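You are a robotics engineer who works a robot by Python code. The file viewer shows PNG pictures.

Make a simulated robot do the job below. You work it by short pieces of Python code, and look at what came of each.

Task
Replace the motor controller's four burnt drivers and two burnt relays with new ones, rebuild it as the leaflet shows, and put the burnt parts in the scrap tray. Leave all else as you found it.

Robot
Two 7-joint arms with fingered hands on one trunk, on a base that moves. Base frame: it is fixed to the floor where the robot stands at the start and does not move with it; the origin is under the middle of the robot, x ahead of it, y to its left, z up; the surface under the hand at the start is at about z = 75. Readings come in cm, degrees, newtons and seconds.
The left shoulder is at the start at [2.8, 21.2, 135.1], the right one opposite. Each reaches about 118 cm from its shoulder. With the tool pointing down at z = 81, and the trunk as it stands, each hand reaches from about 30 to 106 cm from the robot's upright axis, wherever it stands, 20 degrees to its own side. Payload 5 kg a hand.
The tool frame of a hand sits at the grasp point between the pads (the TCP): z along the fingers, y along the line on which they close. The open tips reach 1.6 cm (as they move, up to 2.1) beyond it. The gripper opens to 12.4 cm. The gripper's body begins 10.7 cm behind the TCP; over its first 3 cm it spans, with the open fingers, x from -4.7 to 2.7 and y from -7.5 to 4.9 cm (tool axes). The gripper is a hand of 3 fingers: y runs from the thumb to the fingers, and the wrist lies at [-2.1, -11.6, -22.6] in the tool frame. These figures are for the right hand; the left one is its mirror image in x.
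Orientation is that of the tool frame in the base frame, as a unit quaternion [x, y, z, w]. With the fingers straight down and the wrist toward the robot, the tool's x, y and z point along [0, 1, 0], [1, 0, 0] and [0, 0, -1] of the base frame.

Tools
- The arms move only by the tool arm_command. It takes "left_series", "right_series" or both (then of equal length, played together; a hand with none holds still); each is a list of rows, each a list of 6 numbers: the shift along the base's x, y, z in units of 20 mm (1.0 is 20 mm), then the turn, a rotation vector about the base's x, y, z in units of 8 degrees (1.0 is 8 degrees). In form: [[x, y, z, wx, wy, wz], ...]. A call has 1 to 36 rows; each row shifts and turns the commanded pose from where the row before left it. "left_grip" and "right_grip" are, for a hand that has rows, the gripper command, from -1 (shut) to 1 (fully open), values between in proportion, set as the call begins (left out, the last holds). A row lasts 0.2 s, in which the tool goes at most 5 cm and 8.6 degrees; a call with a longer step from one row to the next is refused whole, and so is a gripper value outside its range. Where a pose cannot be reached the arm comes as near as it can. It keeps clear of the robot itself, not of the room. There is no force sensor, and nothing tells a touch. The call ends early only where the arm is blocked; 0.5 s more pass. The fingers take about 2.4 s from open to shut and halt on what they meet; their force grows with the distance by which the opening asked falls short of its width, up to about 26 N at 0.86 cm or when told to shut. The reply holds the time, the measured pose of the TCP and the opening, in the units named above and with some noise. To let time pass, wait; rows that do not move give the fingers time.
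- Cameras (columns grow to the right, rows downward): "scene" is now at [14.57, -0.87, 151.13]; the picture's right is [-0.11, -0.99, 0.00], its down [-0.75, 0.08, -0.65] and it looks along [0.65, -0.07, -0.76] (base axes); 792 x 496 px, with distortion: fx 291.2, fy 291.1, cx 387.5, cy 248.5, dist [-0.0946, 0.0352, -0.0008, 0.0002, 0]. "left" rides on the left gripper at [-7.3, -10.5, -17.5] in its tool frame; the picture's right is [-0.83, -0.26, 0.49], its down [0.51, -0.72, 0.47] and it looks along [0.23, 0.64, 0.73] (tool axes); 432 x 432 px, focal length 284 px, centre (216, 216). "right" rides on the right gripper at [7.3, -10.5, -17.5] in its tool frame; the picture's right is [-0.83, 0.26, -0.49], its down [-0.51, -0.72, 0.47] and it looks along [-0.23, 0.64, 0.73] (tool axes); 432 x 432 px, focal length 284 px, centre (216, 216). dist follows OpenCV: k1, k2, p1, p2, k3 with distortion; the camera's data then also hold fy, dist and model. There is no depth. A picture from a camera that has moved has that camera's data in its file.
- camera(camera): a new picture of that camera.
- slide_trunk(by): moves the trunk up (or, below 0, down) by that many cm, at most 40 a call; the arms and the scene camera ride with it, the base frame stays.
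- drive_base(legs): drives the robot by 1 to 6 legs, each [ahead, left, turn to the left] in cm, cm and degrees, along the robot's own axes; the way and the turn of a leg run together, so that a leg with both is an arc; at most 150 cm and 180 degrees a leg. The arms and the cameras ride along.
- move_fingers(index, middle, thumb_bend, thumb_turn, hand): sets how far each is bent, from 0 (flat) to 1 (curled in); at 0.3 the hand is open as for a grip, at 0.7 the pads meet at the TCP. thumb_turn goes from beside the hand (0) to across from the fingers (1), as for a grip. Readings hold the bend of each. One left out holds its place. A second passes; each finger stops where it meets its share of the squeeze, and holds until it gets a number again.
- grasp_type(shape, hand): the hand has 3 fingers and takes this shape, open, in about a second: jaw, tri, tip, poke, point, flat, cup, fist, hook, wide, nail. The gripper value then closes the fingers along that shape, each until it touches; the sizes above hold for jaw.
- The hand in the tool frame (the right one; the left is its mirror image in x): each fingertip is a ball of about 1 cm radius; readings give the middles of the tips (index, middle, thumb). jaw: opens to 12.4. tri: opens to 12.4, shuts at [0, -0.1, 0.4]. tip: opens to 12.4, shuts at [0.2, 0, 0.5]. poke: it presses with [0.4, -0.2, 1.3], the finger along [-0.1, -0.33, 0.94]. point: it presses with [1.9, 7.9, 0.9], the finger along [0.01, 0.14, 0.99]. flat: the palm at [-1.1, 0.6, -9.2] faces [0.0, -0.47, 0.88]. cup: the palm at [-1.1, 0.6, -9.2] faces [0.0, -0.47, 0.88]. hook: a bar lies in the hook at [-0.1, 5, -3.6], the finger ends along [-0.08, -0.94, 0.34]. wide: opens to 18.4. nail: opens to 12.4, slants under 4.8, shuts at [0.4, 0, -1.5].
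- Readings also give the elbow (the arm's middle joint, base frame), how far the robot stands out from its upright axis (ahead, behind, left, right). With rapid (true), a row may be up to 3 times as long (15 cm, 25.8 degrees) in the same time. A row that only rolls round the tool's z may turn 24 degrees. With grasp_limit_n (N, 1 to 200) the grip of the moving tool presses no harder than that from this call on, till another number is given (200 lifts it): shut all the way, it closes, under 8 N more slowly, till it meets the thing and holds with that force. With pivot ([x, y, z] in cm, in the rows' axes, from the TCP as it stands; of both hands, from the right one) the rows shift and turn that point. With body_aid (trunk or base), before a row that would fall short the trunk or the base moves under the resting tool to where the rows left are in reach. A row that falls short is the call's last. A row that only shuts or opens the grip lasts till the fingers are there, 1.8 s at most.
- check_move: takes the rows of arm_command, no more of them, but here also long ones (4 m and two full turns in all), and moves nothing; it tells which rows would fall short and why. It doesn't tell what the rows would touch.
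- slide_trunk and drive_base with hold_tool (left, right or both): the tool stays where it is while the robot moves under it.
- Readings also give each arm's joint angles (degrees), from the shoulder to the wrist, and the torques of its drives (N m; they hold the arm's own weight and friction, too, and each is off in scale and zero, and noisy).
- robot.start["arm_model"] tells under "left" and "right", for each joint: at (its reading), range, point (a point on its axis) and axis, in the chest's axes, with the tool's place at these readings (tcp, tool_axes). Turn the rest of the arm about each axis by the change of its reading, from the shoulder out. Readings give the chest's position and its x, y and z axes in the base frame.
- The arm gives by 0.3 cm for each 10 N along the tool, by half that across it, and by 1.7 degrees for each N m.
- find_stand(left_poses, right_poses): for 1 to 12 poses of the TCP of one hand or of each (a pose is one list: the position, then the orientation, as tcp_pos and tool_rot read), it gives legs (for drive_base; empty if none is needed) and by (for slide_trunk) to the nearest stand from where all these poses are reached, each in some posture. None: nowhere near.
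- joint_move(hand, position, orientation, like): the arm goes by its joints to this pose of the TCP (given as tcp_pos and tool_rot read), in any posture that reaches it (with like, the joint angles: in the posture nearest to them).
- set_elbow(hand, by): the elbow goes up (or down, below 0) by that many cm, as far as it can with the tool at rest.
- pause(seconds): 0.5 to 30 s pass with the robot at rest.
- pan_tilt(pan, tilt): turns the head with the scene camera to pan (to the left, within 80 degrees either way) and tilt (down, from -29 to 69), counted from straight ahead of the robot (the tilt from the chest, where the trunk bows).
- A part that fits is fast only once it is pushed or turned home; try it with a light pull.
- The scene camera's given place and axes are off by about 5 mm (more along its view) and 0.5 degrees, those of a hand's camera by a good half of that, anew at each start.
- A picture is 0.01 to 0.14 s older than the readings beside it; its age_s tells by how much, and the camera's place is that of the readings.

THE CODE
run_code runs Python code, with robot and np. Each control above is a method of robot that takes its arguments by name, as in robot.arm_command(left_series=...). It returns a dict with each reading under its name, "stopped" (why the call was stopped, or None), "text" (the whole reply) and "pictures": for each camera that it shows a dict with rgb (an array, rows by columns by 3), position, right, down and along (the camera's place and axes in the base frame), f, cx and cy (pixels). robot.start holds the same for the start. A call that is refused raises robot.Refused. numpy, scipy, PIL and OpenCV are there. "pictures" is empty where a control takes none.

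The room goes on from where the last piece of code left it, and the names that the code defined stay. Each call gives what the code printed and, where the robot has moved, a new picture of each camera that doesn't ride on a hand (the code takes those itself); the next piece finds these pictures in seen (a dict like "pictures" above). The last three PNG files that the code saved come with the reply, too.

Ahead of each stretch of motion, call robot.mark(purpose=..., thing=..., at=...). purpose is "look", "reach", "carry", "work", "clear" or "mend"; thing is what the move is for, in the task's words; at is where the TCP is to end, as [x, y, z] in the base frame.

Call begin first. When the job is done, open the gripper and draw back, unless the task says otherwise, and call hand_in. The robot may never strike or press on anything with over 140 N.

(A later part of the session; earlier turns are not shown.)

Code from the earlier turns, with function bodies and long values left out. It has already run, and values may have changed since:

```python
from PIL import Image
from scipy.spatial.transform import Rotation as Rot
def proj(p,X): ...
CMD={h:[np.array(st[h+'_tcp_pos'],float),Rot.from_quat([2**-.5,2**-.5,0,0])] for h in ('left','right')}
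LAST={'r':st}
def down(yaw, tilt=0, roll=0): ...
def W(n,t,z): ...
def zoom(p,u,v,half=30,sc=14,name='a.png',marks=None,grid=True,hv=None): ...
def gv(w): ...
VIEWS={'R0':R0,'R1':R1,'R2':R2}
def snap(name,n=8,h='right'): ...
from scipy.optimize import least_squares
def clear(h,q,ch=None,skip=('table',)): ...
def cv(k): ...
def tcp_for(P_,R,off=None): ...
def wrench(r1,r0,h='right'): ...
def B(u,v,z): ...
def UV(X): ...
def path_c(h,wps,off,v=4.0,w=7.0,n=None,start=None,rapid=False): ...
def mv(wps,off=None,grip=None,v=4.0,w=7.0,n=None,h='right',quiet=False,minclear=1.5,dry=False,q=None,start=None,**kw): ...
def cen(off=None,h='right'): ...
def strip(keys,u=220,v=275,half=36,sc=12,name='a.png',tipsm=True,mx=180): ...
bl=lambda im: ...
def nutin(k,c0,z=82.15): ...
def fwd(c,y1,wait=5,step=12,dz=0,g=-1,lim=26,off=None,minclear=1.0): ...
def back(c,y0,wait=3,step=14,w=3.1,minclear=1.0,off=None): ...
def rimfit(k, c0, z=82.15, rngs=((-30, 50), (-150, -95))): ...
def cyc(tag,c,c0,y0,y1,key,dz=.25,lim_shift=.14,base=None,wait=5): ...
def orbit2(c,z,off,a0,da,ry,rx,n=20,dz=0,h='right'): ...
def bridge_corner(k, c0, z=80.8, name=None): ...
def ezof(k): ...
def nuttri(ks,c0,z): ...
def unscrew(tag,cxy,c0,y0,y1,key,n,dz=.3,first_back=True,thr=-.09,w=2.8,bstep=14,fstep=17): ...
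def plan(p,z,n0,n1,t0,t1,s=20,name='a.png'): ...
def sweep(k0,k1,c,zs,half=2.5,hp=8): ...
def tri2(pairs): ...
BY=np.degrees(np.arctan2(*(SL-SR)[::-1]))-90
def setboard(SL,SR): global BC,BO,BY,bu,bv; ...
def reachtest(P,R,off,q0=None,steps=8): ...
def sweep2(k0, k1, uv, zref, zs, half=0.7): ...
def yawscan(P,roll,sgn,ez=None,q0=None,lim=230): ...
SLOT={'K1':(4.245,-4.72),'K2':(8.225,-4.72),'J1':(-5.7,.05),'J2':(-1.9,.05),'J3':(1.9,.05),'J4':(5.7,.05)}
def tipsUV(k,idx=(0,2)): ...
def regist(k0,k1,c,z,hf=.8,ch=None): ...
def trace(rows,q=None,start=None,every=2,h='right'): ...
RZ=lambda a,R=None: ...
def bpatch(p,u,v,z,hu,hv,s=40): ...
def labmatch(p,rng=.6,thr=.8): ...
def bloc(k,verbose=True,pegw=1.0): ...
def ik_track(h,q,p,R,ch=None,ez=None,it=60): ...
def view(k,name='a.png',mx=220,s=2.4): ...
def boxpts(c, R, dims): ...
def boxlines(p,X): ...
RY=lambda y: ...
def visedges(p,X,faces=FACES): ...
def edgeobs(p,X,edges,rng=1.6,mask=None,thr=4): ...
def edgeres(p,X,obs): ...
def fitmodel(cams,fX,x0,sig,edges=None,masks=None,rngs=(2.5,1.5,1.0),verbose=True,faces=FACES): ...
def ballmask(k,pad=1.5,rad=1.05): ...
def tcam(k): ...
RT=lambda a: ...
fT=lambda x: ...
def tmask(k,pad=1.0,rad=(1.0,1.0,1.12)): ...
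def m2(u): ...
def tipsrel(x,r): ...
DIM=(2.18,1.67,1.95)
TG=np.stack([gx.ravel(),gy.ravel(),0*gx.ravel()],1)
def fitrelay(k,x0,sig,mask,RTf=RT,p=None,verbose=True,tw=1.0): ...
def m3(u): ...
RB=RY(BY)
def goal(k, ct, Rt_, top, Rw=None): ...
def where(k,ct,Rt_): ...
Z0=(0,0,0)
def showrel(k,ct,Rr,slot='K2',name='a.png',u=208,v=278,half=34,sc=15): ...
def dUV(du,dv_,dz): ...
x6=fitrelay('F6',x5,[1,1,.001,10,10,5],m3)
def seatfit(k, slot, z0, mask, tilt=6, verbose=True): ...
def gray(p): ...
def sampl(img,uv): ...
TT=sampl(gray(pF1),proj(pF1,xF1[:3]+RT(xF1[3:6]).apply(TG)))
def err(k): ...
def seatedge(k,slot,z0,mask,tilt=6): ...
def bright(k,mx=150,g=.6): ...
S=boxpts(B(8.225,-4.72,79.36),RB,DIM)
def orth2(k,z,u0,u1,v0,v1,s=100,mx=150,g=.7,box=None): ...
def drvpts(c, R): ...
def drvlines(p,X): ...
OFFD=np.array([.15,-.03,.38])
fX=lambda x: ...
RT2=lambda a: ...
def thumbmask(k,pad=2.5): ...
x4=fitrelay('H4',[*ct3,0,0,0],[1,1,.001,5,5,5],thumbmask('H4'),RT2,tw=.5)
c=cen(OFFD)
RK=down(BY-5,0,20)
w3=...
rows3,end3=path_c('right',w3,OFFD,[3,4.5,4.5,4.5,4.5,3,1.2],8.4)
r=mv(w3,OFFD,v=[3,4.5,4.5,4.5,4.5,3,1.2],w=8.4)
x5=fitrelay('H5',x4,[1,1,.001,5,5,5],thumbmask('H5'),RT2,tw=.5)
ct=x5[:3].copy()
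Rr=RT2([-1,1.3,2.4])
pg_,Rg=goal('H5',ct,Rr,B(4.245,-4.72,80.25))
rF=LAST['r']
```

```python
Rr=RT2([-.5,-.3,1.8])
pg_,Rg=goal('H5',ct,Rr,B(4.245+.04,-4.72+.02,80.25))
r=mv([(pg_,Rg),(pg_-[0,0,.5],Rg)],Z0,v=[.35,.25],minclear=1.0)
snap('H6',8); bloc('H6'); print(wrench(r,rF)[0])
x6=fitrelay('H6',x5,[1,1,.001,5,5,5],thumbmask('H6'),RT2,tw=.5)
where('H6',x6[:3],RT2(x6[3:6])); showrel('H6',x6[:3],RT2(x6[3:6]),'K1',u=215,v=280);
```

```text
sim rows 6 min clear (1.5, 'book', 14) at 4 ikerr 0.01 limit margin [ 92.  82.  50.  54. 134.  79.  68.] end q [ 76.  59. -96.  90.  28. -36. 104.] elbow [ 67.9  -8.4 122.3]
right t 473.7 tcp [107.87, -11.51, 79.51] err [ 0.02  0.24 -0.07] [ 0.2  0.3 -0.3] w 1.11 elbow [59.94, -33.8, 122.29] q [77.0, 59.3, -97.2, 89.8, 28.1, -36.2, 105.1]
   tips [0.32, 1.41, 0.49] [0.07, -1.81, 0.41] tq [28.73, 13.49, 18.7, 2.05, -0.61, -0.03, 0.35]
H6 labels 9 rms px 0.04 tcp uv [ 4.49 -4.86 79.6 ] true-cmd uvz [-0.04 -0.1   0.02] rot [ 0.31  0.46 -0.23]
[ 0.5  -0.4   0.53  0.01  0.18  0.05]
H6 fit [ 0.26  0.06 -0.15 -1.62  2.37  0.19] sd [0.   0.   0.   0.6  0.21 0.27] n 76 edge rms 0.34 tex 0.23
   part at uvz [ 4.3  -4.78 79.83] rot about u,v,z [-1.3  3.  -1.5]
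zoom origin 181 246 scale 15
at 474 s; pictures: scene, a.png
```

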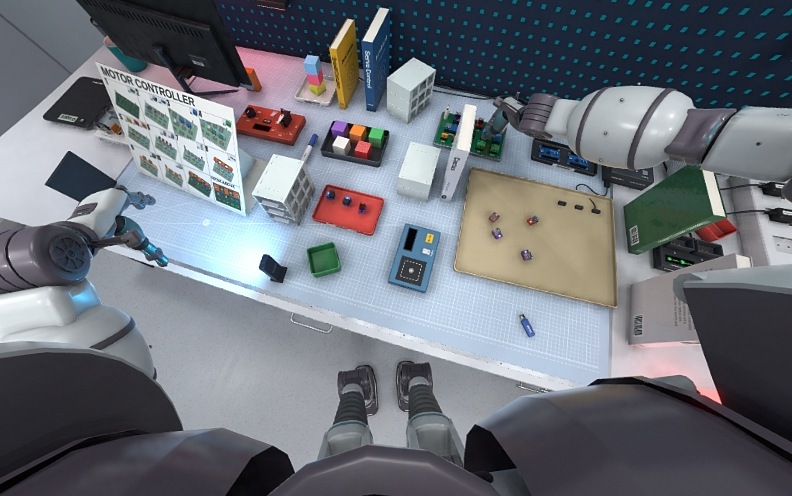

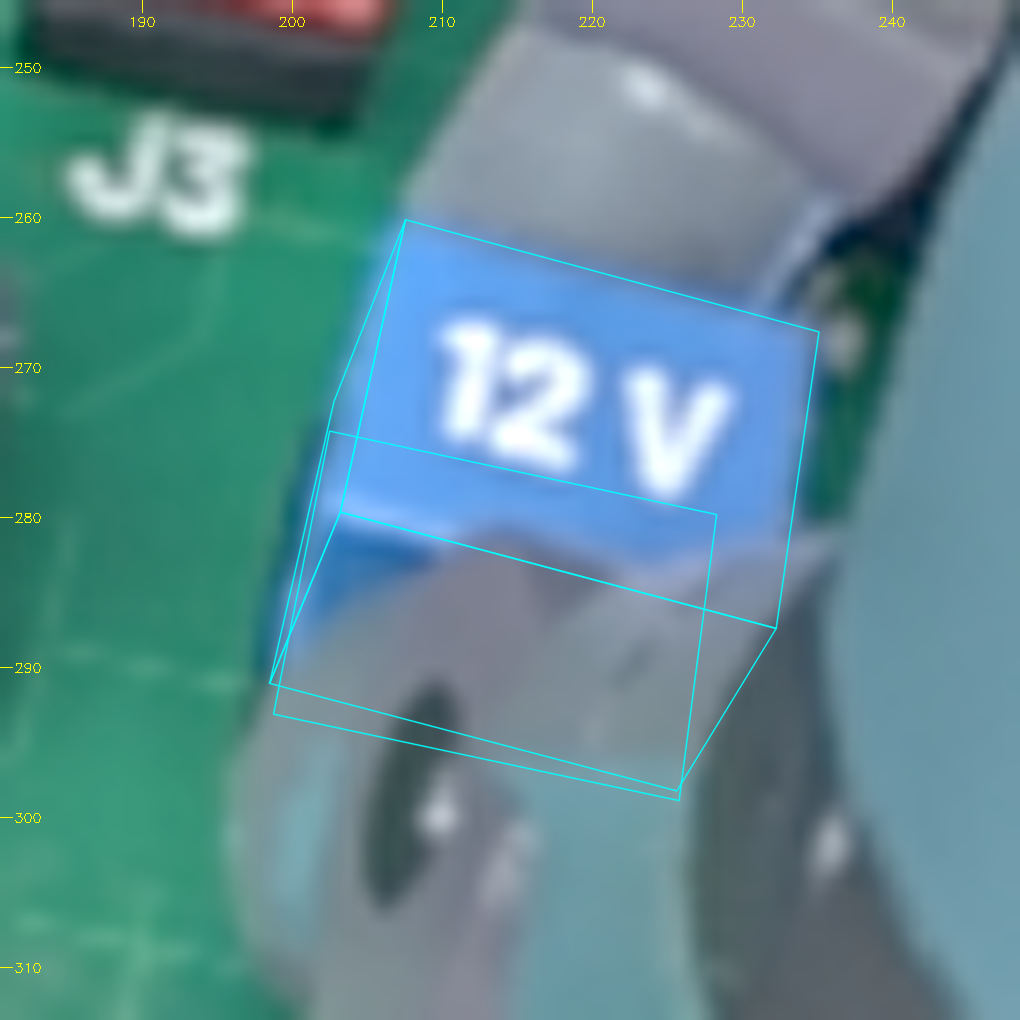

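```python
rF=r
r=mv([(CMD['right'][0]+dUV(-.02,.05,-.6),None)],Z0,n=4,minclear=1.0,grip=-1,grasp_limit_n=13)
snap('H7',8); bloc('H7'); print(wrench(r,rF)[0])
x7=fitrelay('H7',x6,[1,1,.001,5,5,5],thumbmask('H7'),RT2,tw=.5)
where('H7',x7[:3],RT2(x7[3:6])); showrel('H7',x7[:3],RT2(x7[3:6]),'K1',u=215,v=280);
```

```text
sim rows 4 min clear (1.5, 'book', 14) at 0 ikerr 0.0 limit margin [ 93.  82.  50.  54. 136.  79.  67.] end q [ 77.  59. -97.  89.  27. -35. 105.] elbow [ 68.1  -8.1 122.2]
right t 474.6 tcp [107.92, -11.58, 79.38] err [0.01 0.17 0.4 ] [ 0.3  0.3 -0.2] w 1.16 elbow [59.94, -33.33, 122.31] q [76.6, 59.0, -97.1, 89.3, 27.9, -35.8, 105.2]
   tips [0.32, 1.41, 0.49] [0.08, -1.71, 0.33] tq [23.38, 11.36, 14.14, 1.46, -0.13, -0.33, 0.12]
H7 labels 9 rms px 0.05 tcp uv [ 4.43 -4.79 79.41] true-cmd uvz [-0.08 -0.09  0.43] rot [ 0.34  0.38 -0.2 ]
[ 2.45  0.95 -9.45  0.05  0.27  0.12]
H7 fit [ 0.29  0.13 -0.15 -2.73  1.15 -1.08] sd [0.   0.   0.   0.56 0.19 0.27] n 89 edge rms 0.42 tex 0.22
   part at uvz [ 4.23 -4.63 79.65] rot about u,v,z [-2.3  1.8 -2.8]
zoom origin 181 246 scale 15
at 475 s; pictures: scene, a.png
```

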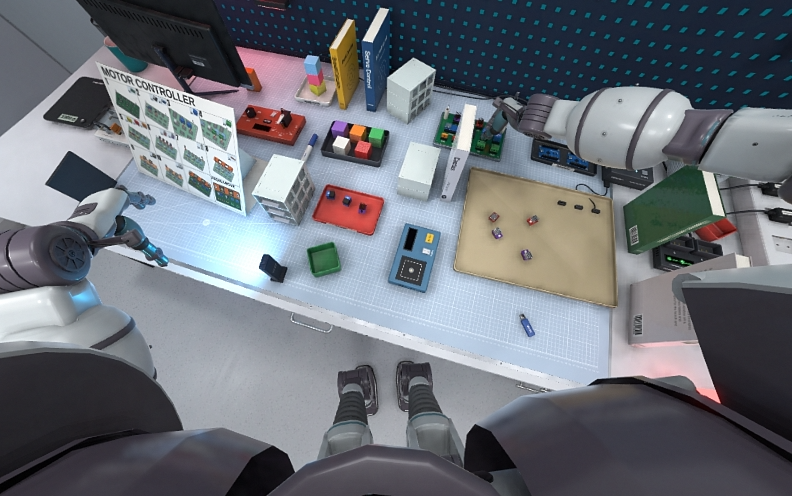

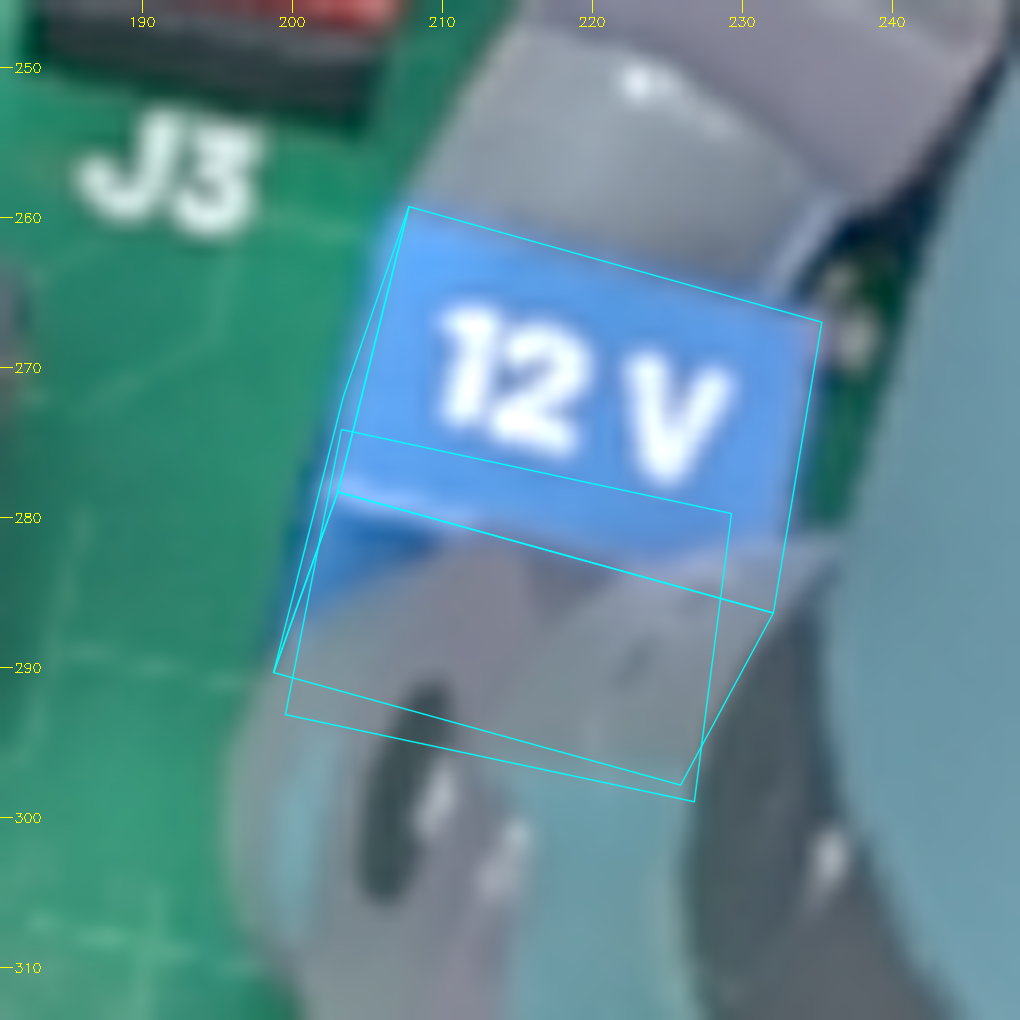

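```python
robot.mark(purpose='work',thing='press the new relay home in K1',at=B(4.245,-4.72,80.7).round(1).tolist())
r=mv([(CMD['right'][0]+[0,0,.4],None)],Z0,n=3,grip=gv(3.0),grasp_limit_n=26,minclear=1.0,quiet=True)
c=cen(OFFD); Rp=down(BY+45)
r=mv([(c+[0,0,2.0],None),(B(4.4,-4.72,82.2),down(BY+15,0,10)),(B(4.245,-4.72,82.4),Rp)],OFFD,v=[1.0,2,2],w=8.4,minclear=1.0)
snap('H8',8); bloc('H8'); mk=thumbmask('H8')
xs,X=seatedge('H8','K1',79.75,mk); xs2,X2=seatedge('H8','K2',79.36,lambda u: mk(u) or u[0]>236)
p=cv('H8'); uv=proj(p,B(5.5,-4.72,78.6)[None]).ravel()
zoom(bright('H8'),uv[0],uv[1],45,11,'a.png',marks=boxlines(p,X)+boxlines(p,S));
```

```text
sim rows 10 min clear (1.6, 'book', 14) at 0 ikerr 0.01 limit margin [69. 78. 21. 53. 84. 78. 67.] end q [ 101.   55. -126.   84.   80.  -16.   17.] elbow [ 72.4  -4.3 131.9]
right t 478.3 tcp [107.89, -11.62, 82.76] err [-0.19  0.01 -0.02] [-0.2  0.1 -0.4] w 3.1 elbow [64.9, -32.17, 130.66] q [98.2, 55.7, -120.7, 83.9, 77.1, -18.8, 18.5]
   tips [0.09, 2.47, 0.47] [0.0, -2.48, 0.28] tq [32.38, 2.8, 17.94, -1.68, 0.39, 0.94, 0.23]
H8 labels 12 rms px 0.06 tcp uv [ 4.31 -4.69 82.84] true-cmd uvz [-0.02 -0.09  0.06] rot [-0.23  0.28 -0.26]
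fit [ 0.01  0.   80.21 12.91  6.23 -3.74] sd [0.01 0.01 0.02 0.38 0.46 0.45] n [61] rms px 0.21
fit [ 0.   -0.   79.37  1.31 -3.96  0.46] sd [0.01 0.01 0.02 0.38 0.81 0.49] n [41] rms px 0.19
zoom origin 157 260 scale 11
at 478 s; pictures: scene, a.png
```

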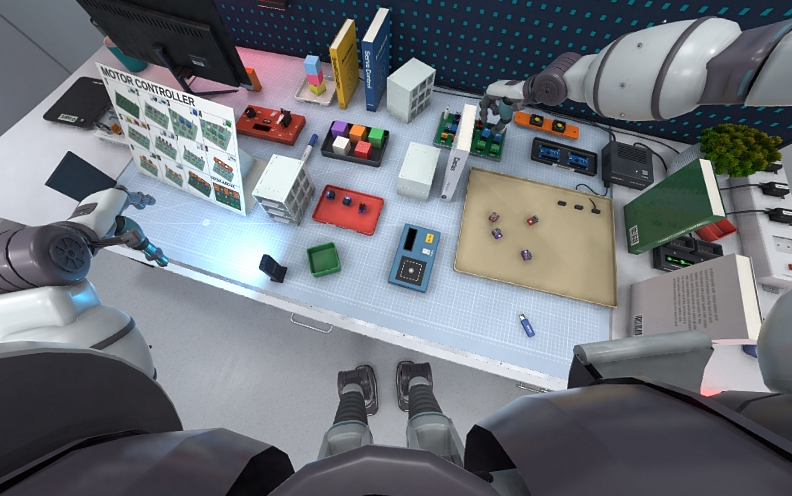

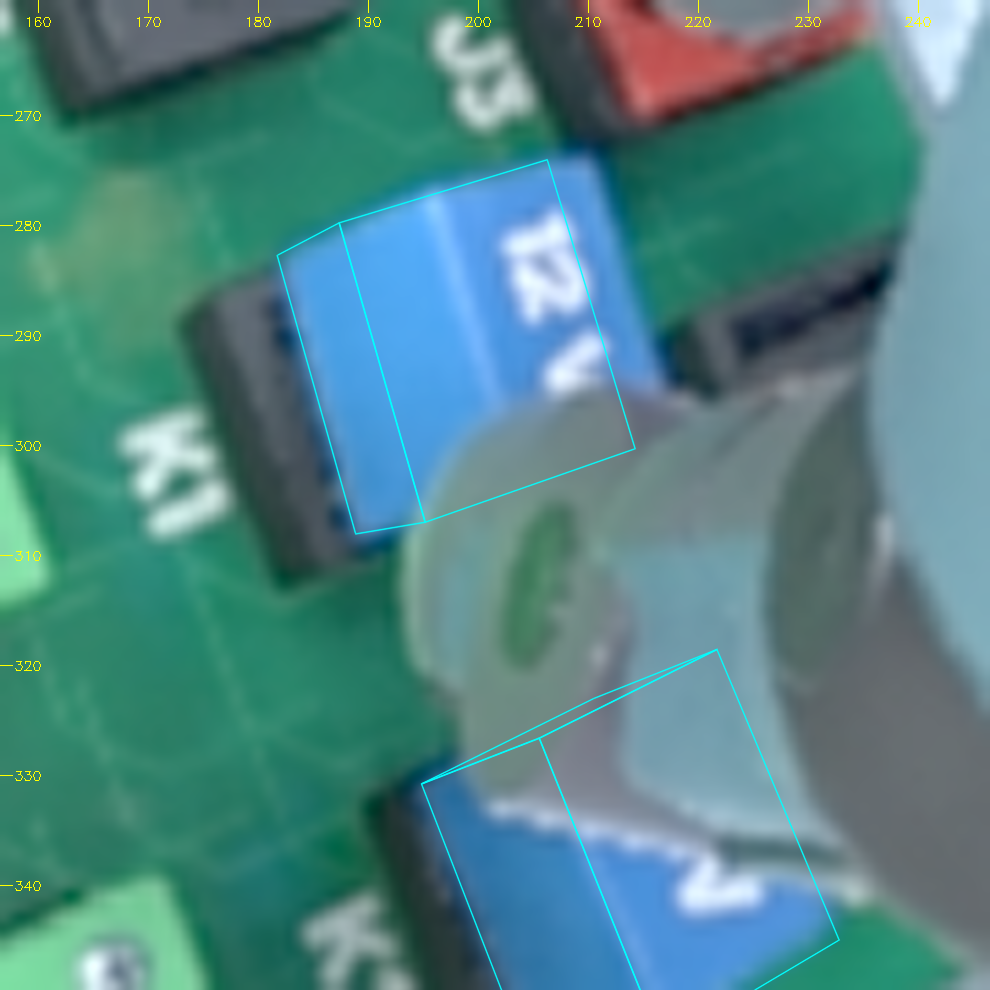

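```python
def seatfit2(k,slot,x0,sig,mask,verbose=True,rngs=(2.5,1.5,1.0)):
    p=cv(k); g=gray(p)
    def pose(x):
        R=RB*Rot.from_rotvec(np.radians(x[3:6])); return B(SLOT[slot][0]+x[0],SLOT[slot][1]+x[1],x[2]-DIM[2])+R.apply([0,0,DIM[2]]),R
    x=np.array(x0,float); xp=np.array([0,0,x[2],0,0,0.]); sig=np.array(sig,float); fX=lambda x:boxpts(*pose(x),DIM)
    for rng in rngs:
        O=edgeobs(p,fX(x),visedges(p,fX(x)),rng,mask)
        c_,R=pose(x); ok=np.array([not mask(u) for u in proj(p,c_+R.apply(TG))])
        def res(x):
            c_,R=pose(x); v_=sampl(g,proj(p,c_+R.apply(TG[ok]))); A=np.stack([TT[ok],np.ones(ok.sum()),TG[ok,0],TG[ok,1]],1); co=np.linalg.lstsq(A,v_,rcond=None)[0]
            return np.concatenate([edgeres(p,fX(x),O)/.3,(v_-A@co)/v_.std()*1.5,(x-xp)/sig])
        s=least_squares(res,x,loss='soft_l1',x_scale=[.05,.05,.05,1,1,1]); x=s.x
    if verbose: print(k,'du,dv,top,tilts',x.round(2),'top centre',UV(pose(x)[0]).round(2),'n',len(O),'edge rms',(.3*np.sqrt((s.fun[:len(O)]**2).mean())).round(2))
    return x,fX(x)
mk=lambda u: np.linalg.norm(u-[211,313])<20.5 or (u[0]>211 and u[1]>292)
for dv0 in (0,.15):
    xs,X=seatfit2('H8','K1',[0,dv0,80.0-dv0*1.6,-9,0,0],[.02,.02 if dv0==0 else .3,1,30,30,10],mk)
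zoom(bright('H8'),196,292,28,18,'a.png',marks=boxlines(p,X)+[proj(p,boxpts(B(4.245,-4.72,77.4),RB,(2.18,1.67,1))[[0,1,2,3,0]])]);
print(UV(p['position']))
```

```text
H8 du,dv,top,tilts [  0.03  -0.04  79.93 -12.04   5.86  -4.27] top centre [ 4.49 -4.36 79.88] n 80 edge rms 0.39
H8 du,dv,top,tilts [  0.05  -0.09  80.02 -11.88   5.71  -4.31] top centre [ 4.5  -4.42 79.97] n 80 edge rms 0.39
zoom origin 168 264 scale 18
[  6.22492682 -17.24425773 100.36886373]
at 478 s; pictures: a.png
```

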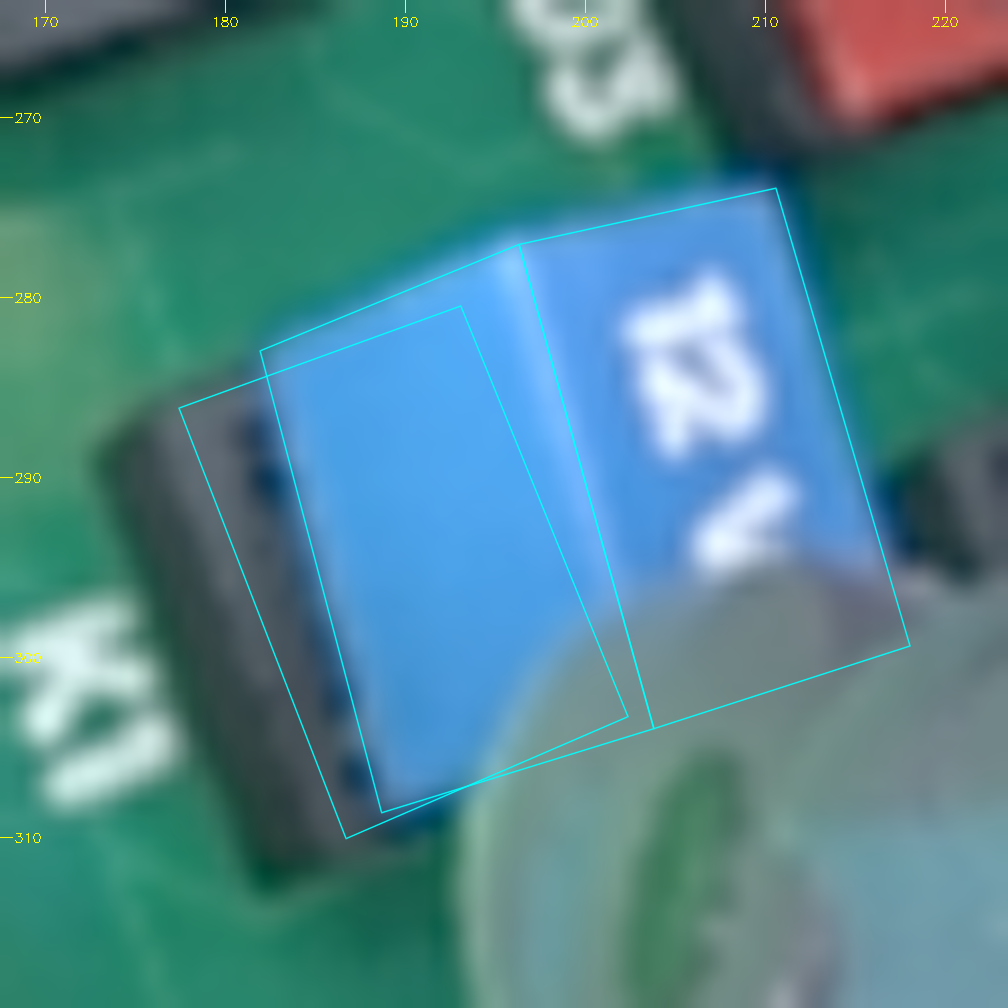

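```python
for k in ['F8','G2','G3','G0','G1','F3','E0']: bloc(k,False)
bx=[(4.245-1.1,4.245+1.1,-5.57,-3.87)]
row1=np.hstack([orth2(k,77.37,2.6,5.9,-6.3,-3.2,110,mx=90,g=.8,box=bx) for k in ['F8','G2','G3','H8']])
row2=np.hstack([orth2(k,77.37,2.6,5.9,-6.3,-3.2,110,mx=90,g=.8,box=bx) for k in ['G0','G1','E0','F9']])
Image.fromarray(np.vstack([row1,row2])).save('a.png')
zoom(bright('H8',90,.8),186,297,18,28,'b.png');
```

```text
zoom origin 168 279 scale 28
at 478 s; pictures: a.png, b.png
```

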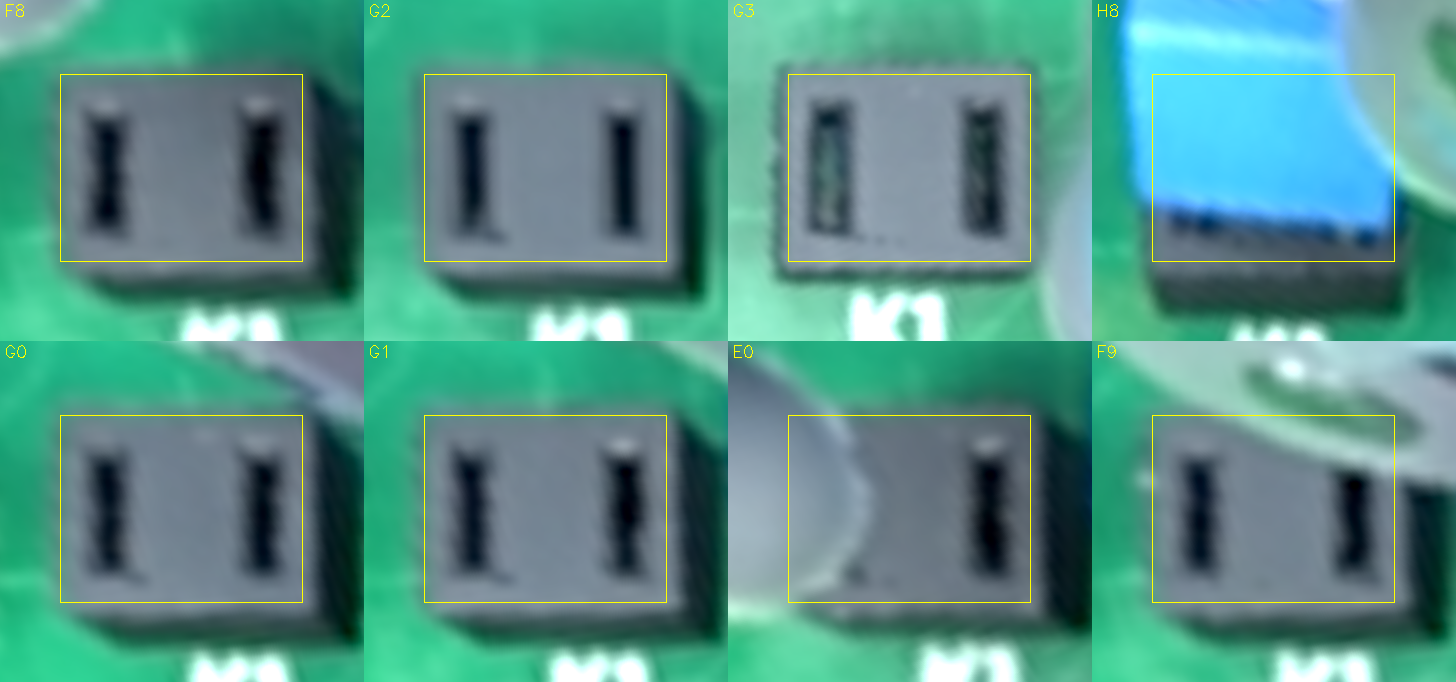

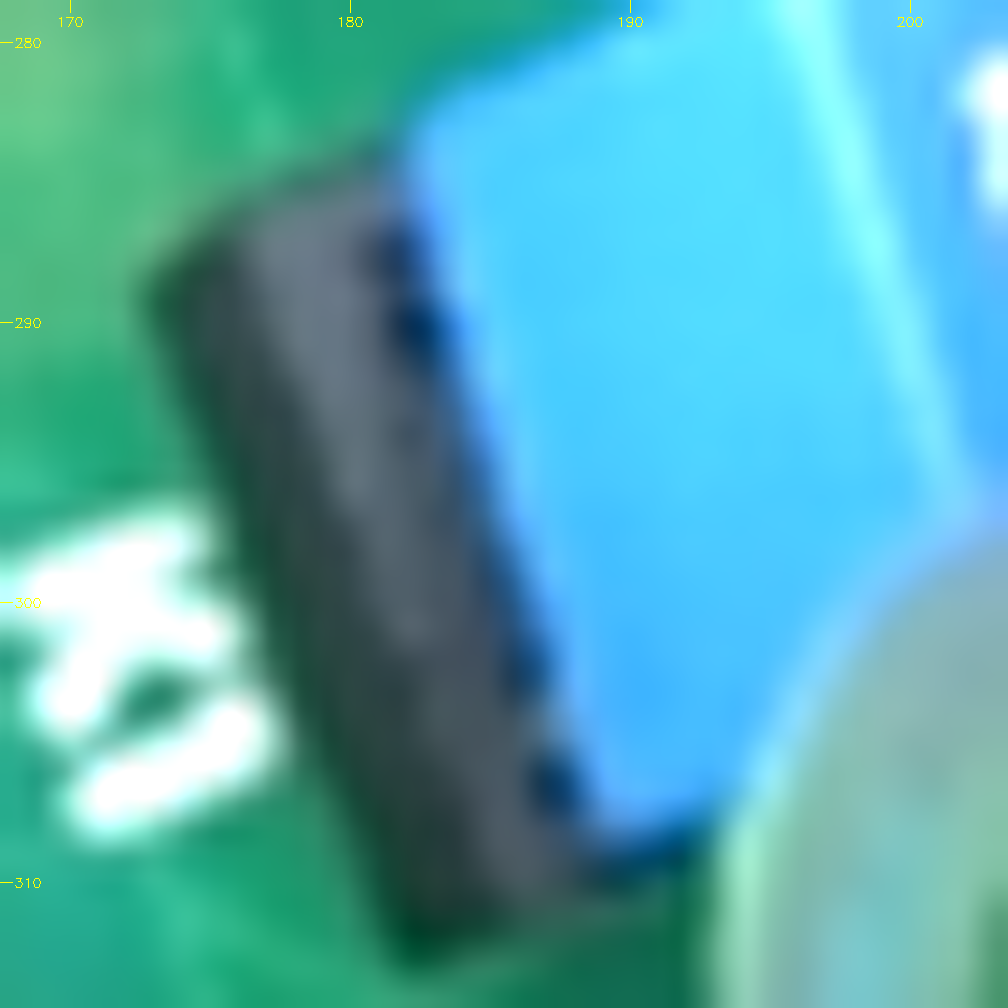

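```python
r=robot.grasp_type(shape='poke',hand='right'); LAST['r']=r
e_=err('H8'); OFFK=np.array([.48,.08,.42])
r=mv([(B(4.49,-4.37,81.6)-e_,None),(B(4.49,-4.37,80.9)-e_,None),(B(4.245,-4.74,80.6)-e_,None)],OFFK,v=[.4,.3,.15]); rF=r
snap('H9',8); bloc('H9'); print(tipsUV('H9',(0,)))
mk=lambda u: np.linalg.norm(u-[213,275])<13.0 or u[0]>208
xs,X=seatfit2('H9','K1',[0,0,79.8,0,0,0],[.02,.02,1,30,30,10],mk)
zoom(bright('H9'),200,282,28,18,'a.png',marks=boxlines(cv('H9'),X));
```

```text
sim rows 11 min clear (5.8, 'book', 14) at 10 ikerr 0.01 limit margin [ 72.  78.  26.  61.  81.  97. 157.] end q [  97.   55. -121.   82.   81.  -17.   14.] elbow [ 72.1  -4.4 129.8]
right t 482.5 tcp [108.19, -11.93, 81.42] err [0.03 0.1  0.46] [ 0.  -0.2 -0.6] w 0.0 elbow [65.22, -31.92, 129.73] q [96.4, 55.1, -120.2, 82.0, 78.2, -17.4, 17.0]
   tips [0.39, 0.16, 0.47] [0.81, -0.33, -5.01] tq [24.87, 2.45, 12.4, 0.81, 0.36, -0.51, 0.29]
H9 labels 12 rms px 0.09 tcp uv [ 4.62 -4.34 81.4 ] true-cmd uvz [-0.04  0.02  0.43] rot [-0.03 -0.04 -0.5 ]
[array([ 4.23, -4.5 , 80.93])]
H9 du,dv,top,tilts [-0.08 -0.   79.73  5.66  3.26 -0.1 ] top centre [ 4.28 -4.91 79.72] n 48 edge rms 0.38
zoom origin 172 254 scale 18
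at 483 s; pictures: scene, a.png
```

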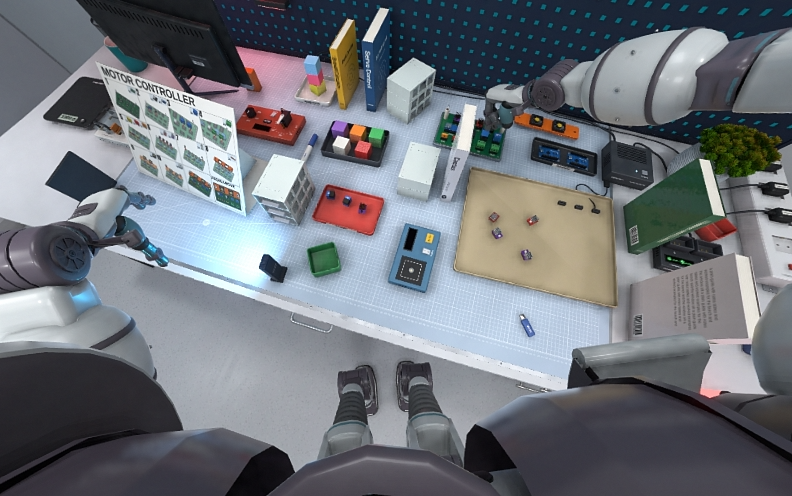

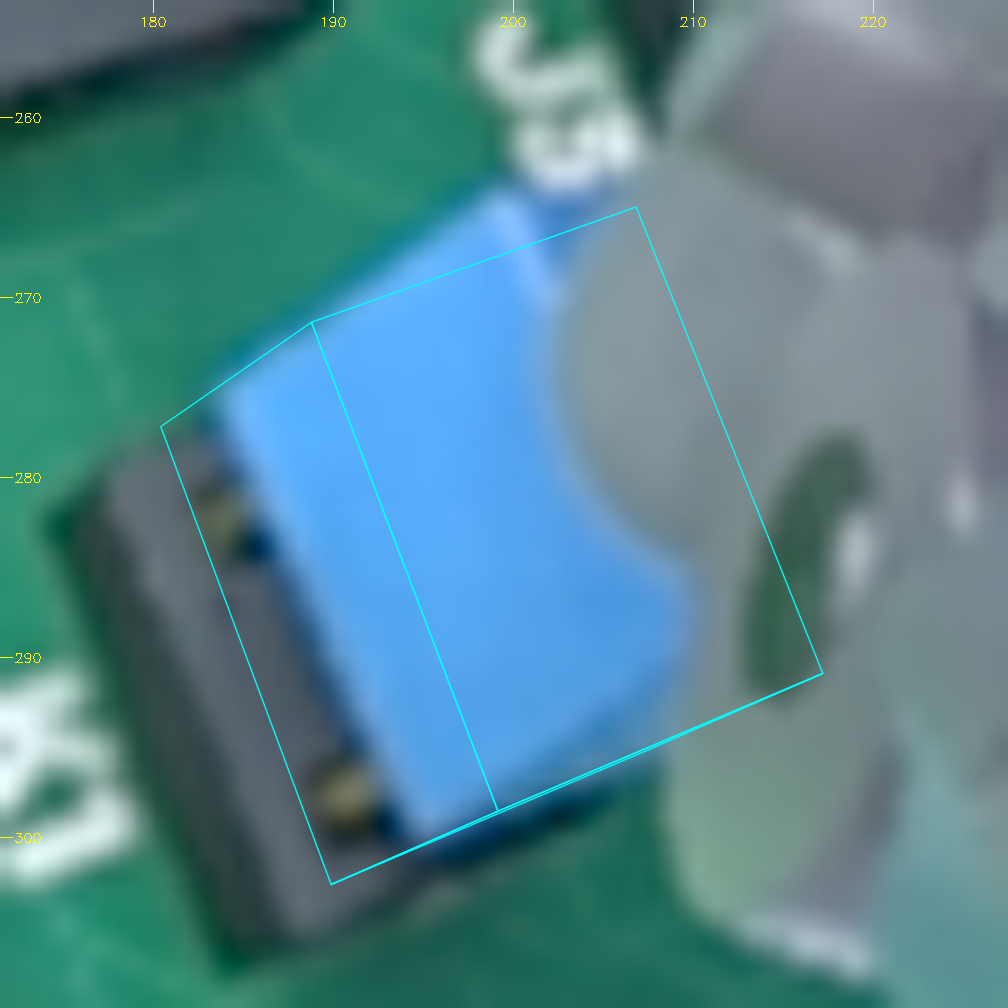

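```python
p=cv('H9')
def poseK(x,slot='K1'):
    R=RB*Rot.from_rotvec(np.radians(x[3:6])); return B(SLOT[slot][0]+x[0],SLOT[slot][1]+x[1],x[2]-DIM[2])+R.apply([0,0,DIM[2]]),R
# corners seen: bottom-front-left, bottom-front-right, top-front-left; right vertical edge
def res(x):
    X=boxpts(*poseK(x),DIM); U=proj(p,X)
    d=U[1]-U[5]; d/=np.linalg.norm(d); q_=np.array([208.5,291.5])-U[5]
    return np.r_[(U[4]-[183.0,275.3]),(U[5]-[194.7,300.8]),(U[0]-[199.7,263.8]),d[0]*q_[1]-d[1]*q_[0],(x[2]-80.0)/.05]
s=least_squares(res,[0,0,80,-25,0,0]); print(s.x.round(2),s.fun.round(1))
fXk=lambda x: boxpts(*poseK(x),DIM)
mk=lambda u: np.linalg.norm(u-[213,275])<12.5 or u[0]>207
for z in (79.85,80.0,80.15):
    x=fitmodel([p],fXk,[*s.x[:2],z,*s.x[3:]],[1,1,.001,20,20,20],masks=[mk]); X=fXk(x)
    c_,R=poseK(x); print('  corners',[UV(a).round(2) for a in X[[4,5,6,7,0,1]]])
    for uv_,su in (([183.8,282.5],-.7),([190.7,297.7],.7)):
        out=[]
        for vv in (-.35,-.45,-.55):
            ss=least_squares(lambda a: proj(p,(c_+R.apply([a[0],vv,-DIM[2]-a[1]]))[None]).ravel()-uv_,[su,.5]); out.append((vv,ss.x.round(2),UV(c_+R.apply([ss.x[0],vv,-DIM[2]-ss.x[1]])).round(2)))
        print('  pin',out)
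zoom(bright('H9'),200,282,28,18,'a.png',marks=boxlines(p,X));
```

```text
[ -0.03  -0.06  80.   -22.96  -4.37  -0.14] [ 0.1  0.3 -0.1 -0.4  0.   0.1 -0.1  0. ]
fit [ -0.05   0.04  79.85 -22.79  -4.58  -0.97] sd [0.01 0.01 0.   0.65 0.38 0.46] n [69] rms px 0.24
  corners [array([ 3.08, -5.44, 78.13]), array([ 5.25, -5.45, 78.31]), array([ 5.31, -3.91, 77.67]), array([ 3.13, -3.9 , 77.49]), array([ 2.93, -4.69, 79.93]), array([ 5.11, -4.69, 80.1 ])]
  pin [(-0.35, array([-0.7 ,  0.64]), array([ 3.53, -5.25, 77.39])), (-0.45, array([-0.68,  0.56]), array([ 3.54, -5.31, 77.5 ])), (-0.55, array([-0.65,  0.48]), array([ 3.56, -5.37, 77.62]))]
  pin [(-0.35, array([0.68, 0.63]), array([ 4.91, -5.24, 77.51])), (-0.45, array([0.7 , 0.56]), array([ 4.92, -5.31, 77.62])), (-0.55, array([0.72, 0.48]), array([ 4.92, -5.37, 77.73]))]
fit [ -0.04  -0.03  80.   -22.13  -3.91  -0.61] sd [0.01 0.01 0.   0.62 0.39 0.49] n [68] rms px 0.25
  corners [array([ 3.09, -5.53, 78.29]), array([ 5.27, -5.52, 78.44]), array([ 5.31, -3.97, 77.81]), array([ 3.13, -3.98, 77.66]), array([ 2.97, -4.79, 80.09]), array([ 5.14, -4.79, 80.24])]
  pin [(-0.35, array([-0.69,  0.65]), array([ 3.55, -5.32, 77.53])), (-0.45, array([-0.66,  0.57]), array([ 3.57, -5.38, 77.64])), (-0.55, array([-0.64,  0.49]), array([ 3.58, -5.45, 77.76]))]
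  pin [(-0.35, array([0.68, 0.64]), array([ 4.92, -5.31, 77.64])), (-0.45, array([0.7 , 0.56]), array([ 4.93, -5.38, 77.75])), (-0.55, array([0.72, 0.48]), array([ 4.93, -5.44, 77.86]))]
fit [ -0.03  -0.1   80.15 -21.46  -2.96   0.41] sd [0.01 0.01 0.   0.61 0.43 0.51] n [65] rms px 0.23
  corners [array([ 3.12, -5.62, 78.45]), array([ 5.3 , -5.58, 78.56]), array([ 5.3 , -4.03, 77.95]), array([ 3.12, -4.07, 77.84]), array([ 3.02, -4.91, 80.26]), array([ 5.2 , -4.87, 80.37])]
  pin [(-0.35, array([-0.67,  0.66]), array([ 3.57, -5.4 , 77.68])), (-0.45, array([-0.65,  0.58]), array([ 3.59, -5.47, 77.79])), (-0.55, array([-0.63,  0.5 ]), array([ 3.6 , -5.53, 77.91]))]
  pin [(-0.35, array([0.68, 0.66]), array([ 4.93, -5.38, 77.75])), (-0.45, array([0.7 , 0.57]), array([ 4.93, -5.44, 77.87])), (-0.55, array([0.71, 0.49]), array([ 4.94, -5.5 , 77.98]))]
zoom origin 172 254 scale 18
at 483 s; pictures: a.png
```

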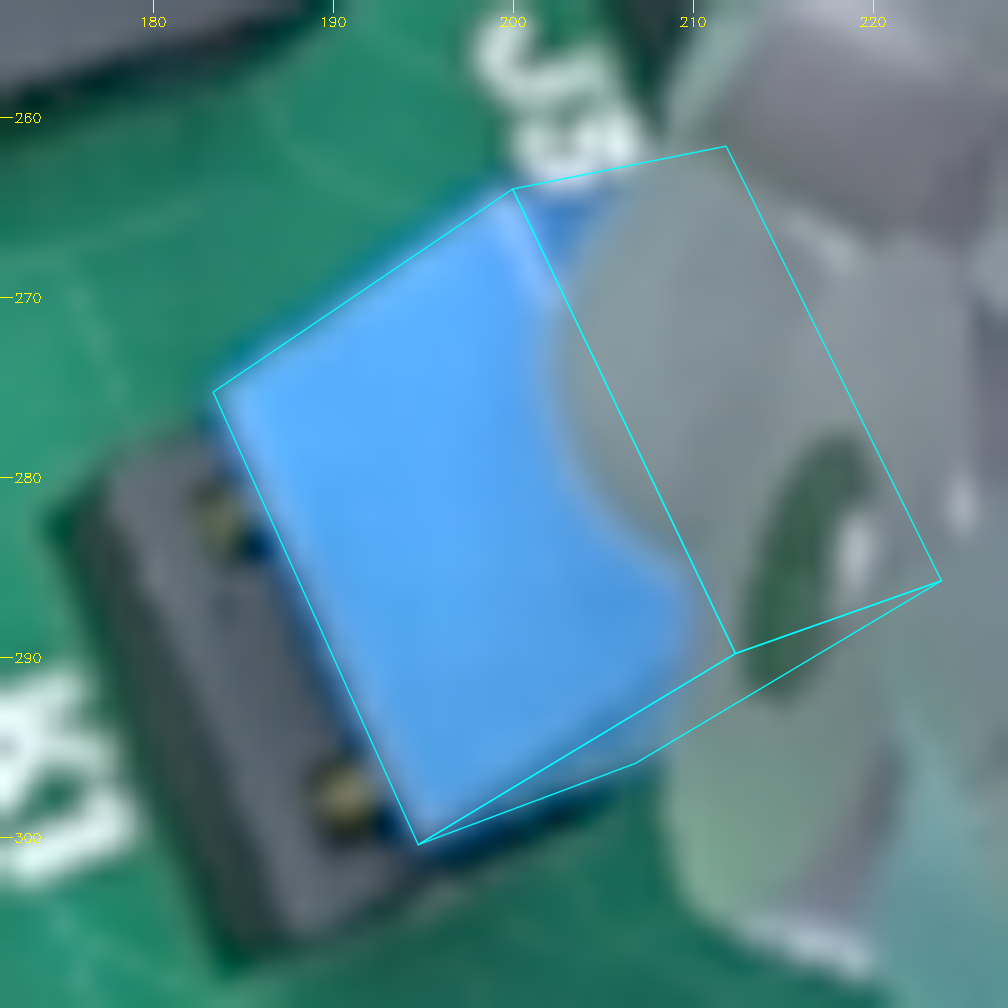

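```python
robot.mark(purpose='mend',thing='nudge the new relay K1 so its front pins drop into the slots',at=B(4.6,-6.2,79.2).round(1).tolist())
OFFK=np.array([.42,.12,.45]); c=cen(OFFK)
r=mv([(c*[1,1,0]+[0,0,81.45],None),(B(4.245,-6.0,81.2)-e_,None),(B(4.245,-6.85,80.0)-e_,None),(B(4.245,-6.85,78.9)-e_,None)],OFFK,v=[.6,1,1,.7]); rF=r
snap('I0',8); bloc('I0'); print(tipsUV('I0',(0,1,2)))
p=cv('I0'); X0=fXk([-.05,.04,79.85,-22.8,-4.6,-1])
zoom(bright('I0'),215,268,34,15,'a.png',marks=boxlines(p,X0));
```

```text
sim rows 8 min clear (5.8, 'book', 14) at 4 ikerr 0.01 limit margin [ 73.  78.  27.  59.  83.  97. 149.] end q [  95.   56. -120.   84.   71.  -16.   23.] elbow [ 71.6  -5.2 128.9]
right t 484.6 tcp [106.18, -11.07, 79.2] err [ 0.02  0.1  -0.09] [-0.2 -0.  -0.4] w 0.0 elbow [64.29, -32.44, 128.85] q [94.8, 55.9, -119.9, 84.7, 68.7, -17.0, 25.7]
   tips [0.52, -0.04, 0.37] [0.81, -0.33, -5.01] tq [31.68, 4.61, 17.2, -1.5, 0.26, 0.76, 0.29]
I0 labels 9 rms px 0.06 tcp uv [ 4.68 -6.65 79.39] true-cmd uvz [ 0.03 -0.11  0.1 ] rot [-0.18  0.21 -0.47]
[array([ 4.34, -7.05, 79.02]), array([ 5.84, -6.07, 85.06]), array([ 4.31, -7.45, 84.4 ])]
zoom origin 181 234 scale 15
at 485 s; pictures: scene, a.png
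```

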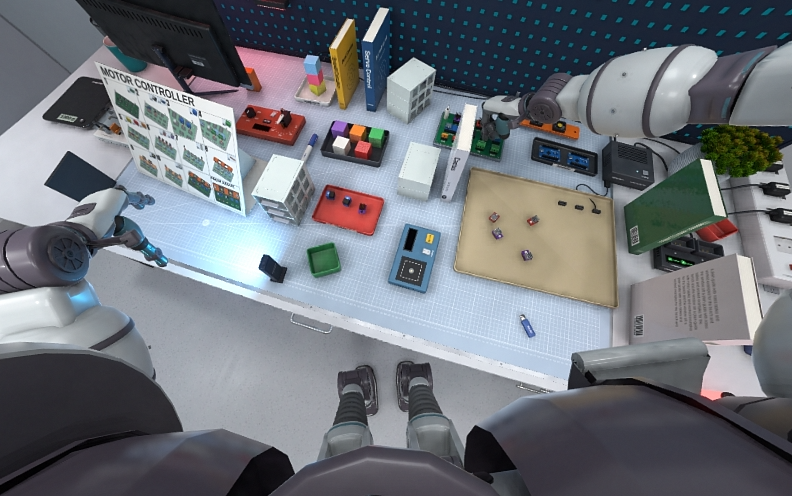

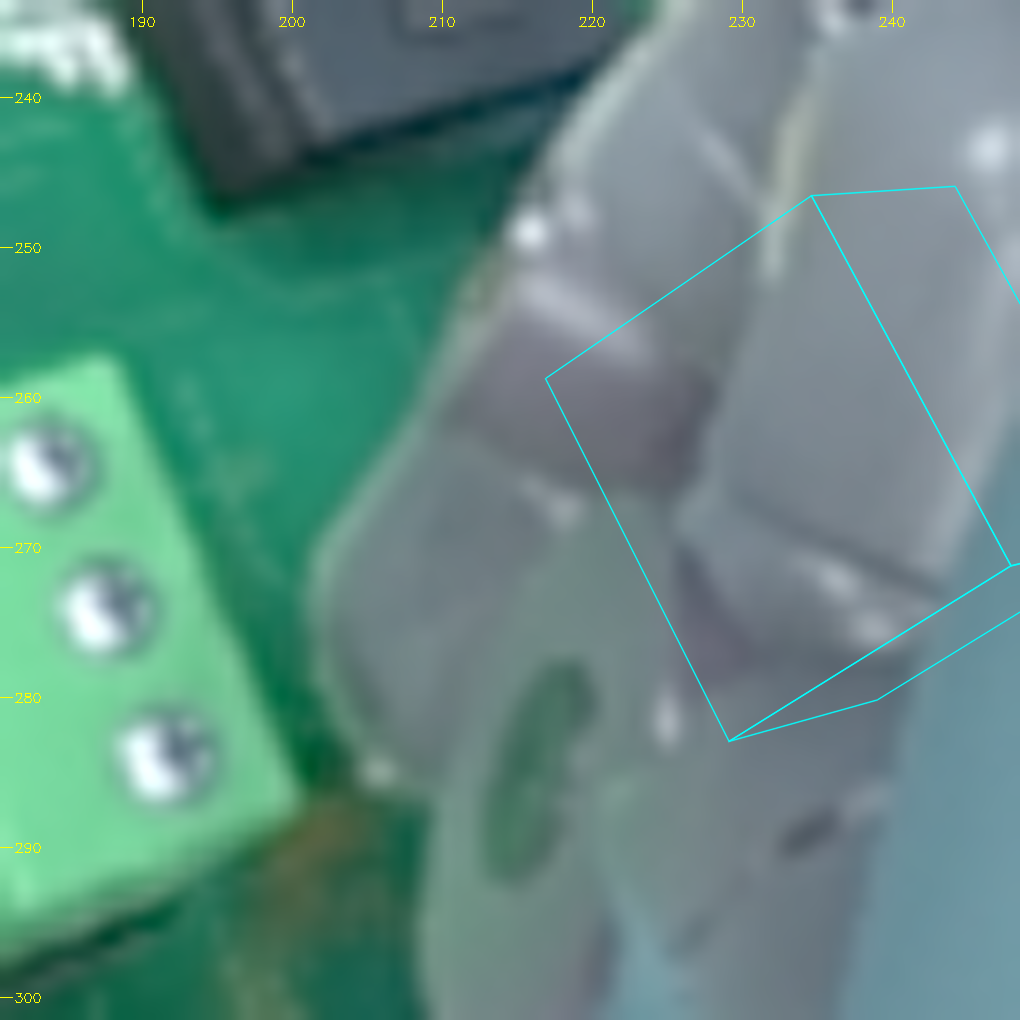

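```python
OFFK=np.array([.5,.02,.4]); e_=err('I0')
def probe(k):
    snap(k,4); bloc(k); r=LAST['r']; print('  tip',tipsUV(k,(0,)),r['right_fingertips'][0],r['right_bend'][0],wrench(r,rF)[0])
r=mv([(B(4.245,-6.3,78.87)-e_,None),(B(4.245,-5.98,78.8)-e_,None)],OFFK,v=[.3,.12],quiet=True); probe('I1')
strip(['I0','I1'],215,262,40,9)
```

```text
I1 labels 11 rms px 0.1 tcp uv [ 4.59 -5.65 79.19] true-cmd uvz [ 0.   -0.12  0.09] rot [-0.14  0.22 -0.45]
  tip [array([ 4.25, -6.06, 78.96])] [0.53, -0.05, 0.23] 0.71 [ 0.77  0.68 -2.1  -0.69 -0.92 -0.85]
zoom origin 175 222 scale 9
zoom origin 175 222 scale 9
at 487 s; pictures: scene, a.png
```

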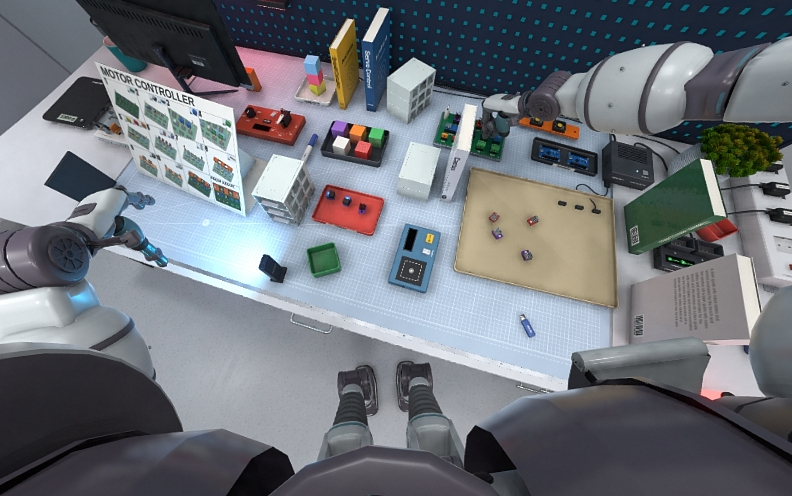

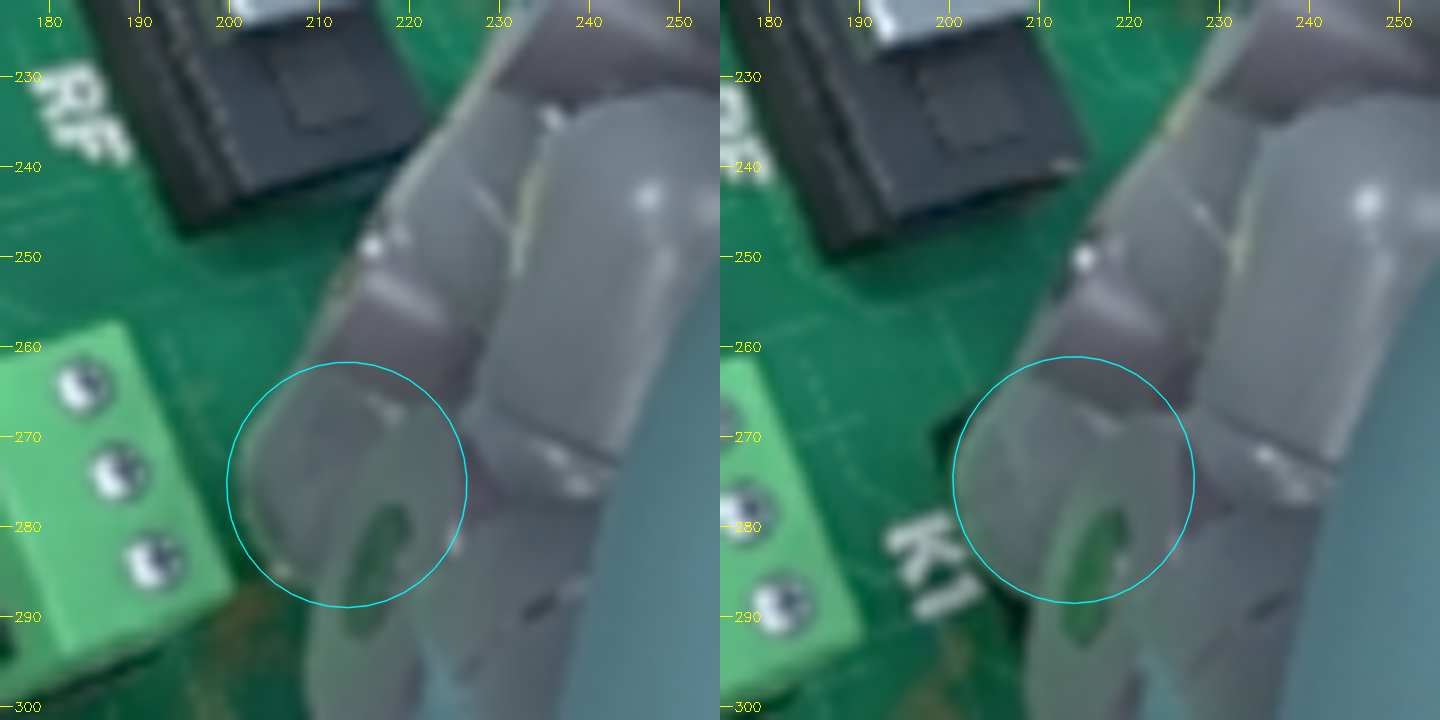

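```python
r=mv([(B(4.245,-5.86,78.52)-e_,None)],OFFK,n=3,quiet=True); probe('I2')
r=mv([(B(4.245,-6.4,79.0)-e_,None),(B(4.245,-6.2,81.0)-e_,None),(B(4.3,-4.4,82.2)-e_,None)],OFFK,v=[.5,1.2,1.2],quiet=True)
snap('I3',8); bloc('I3')
a=zoom(bright('I2'),215,262,32,11,None); b=zoom(bright('I3'),198,288,32,11,None,marks=boxlines(cv('I3'),X0))
Image.fromarray(np.hstack([a,b])).save('a.png')
```

```text
I2 labels 11 rms px 0.1 tcp uv [ 4.51 -5.48 78.9 ] true-cmd uvz [-0.08 -0.07  0.08] rot [-0.13  0.19 -0.43]
  tip [array([ 4.18, -5.56, 78.49])] [0.29, 0.17, 0.41] 0.71 [-2.62  1.53  0.44 -0.94 -1.18 -1.09]
I3 labels 12 rms px 0.07 tcp uv [ 4.63 -4.07 82.53] true-cmd uvz [-0.01 -0.12  0.02] rot [-0.14  0.28 -0.4 ]
zoom origin 183 230 scale 11
zoom origin 166 256 scale 11
at 490 s; pictures: scene, a.png
```

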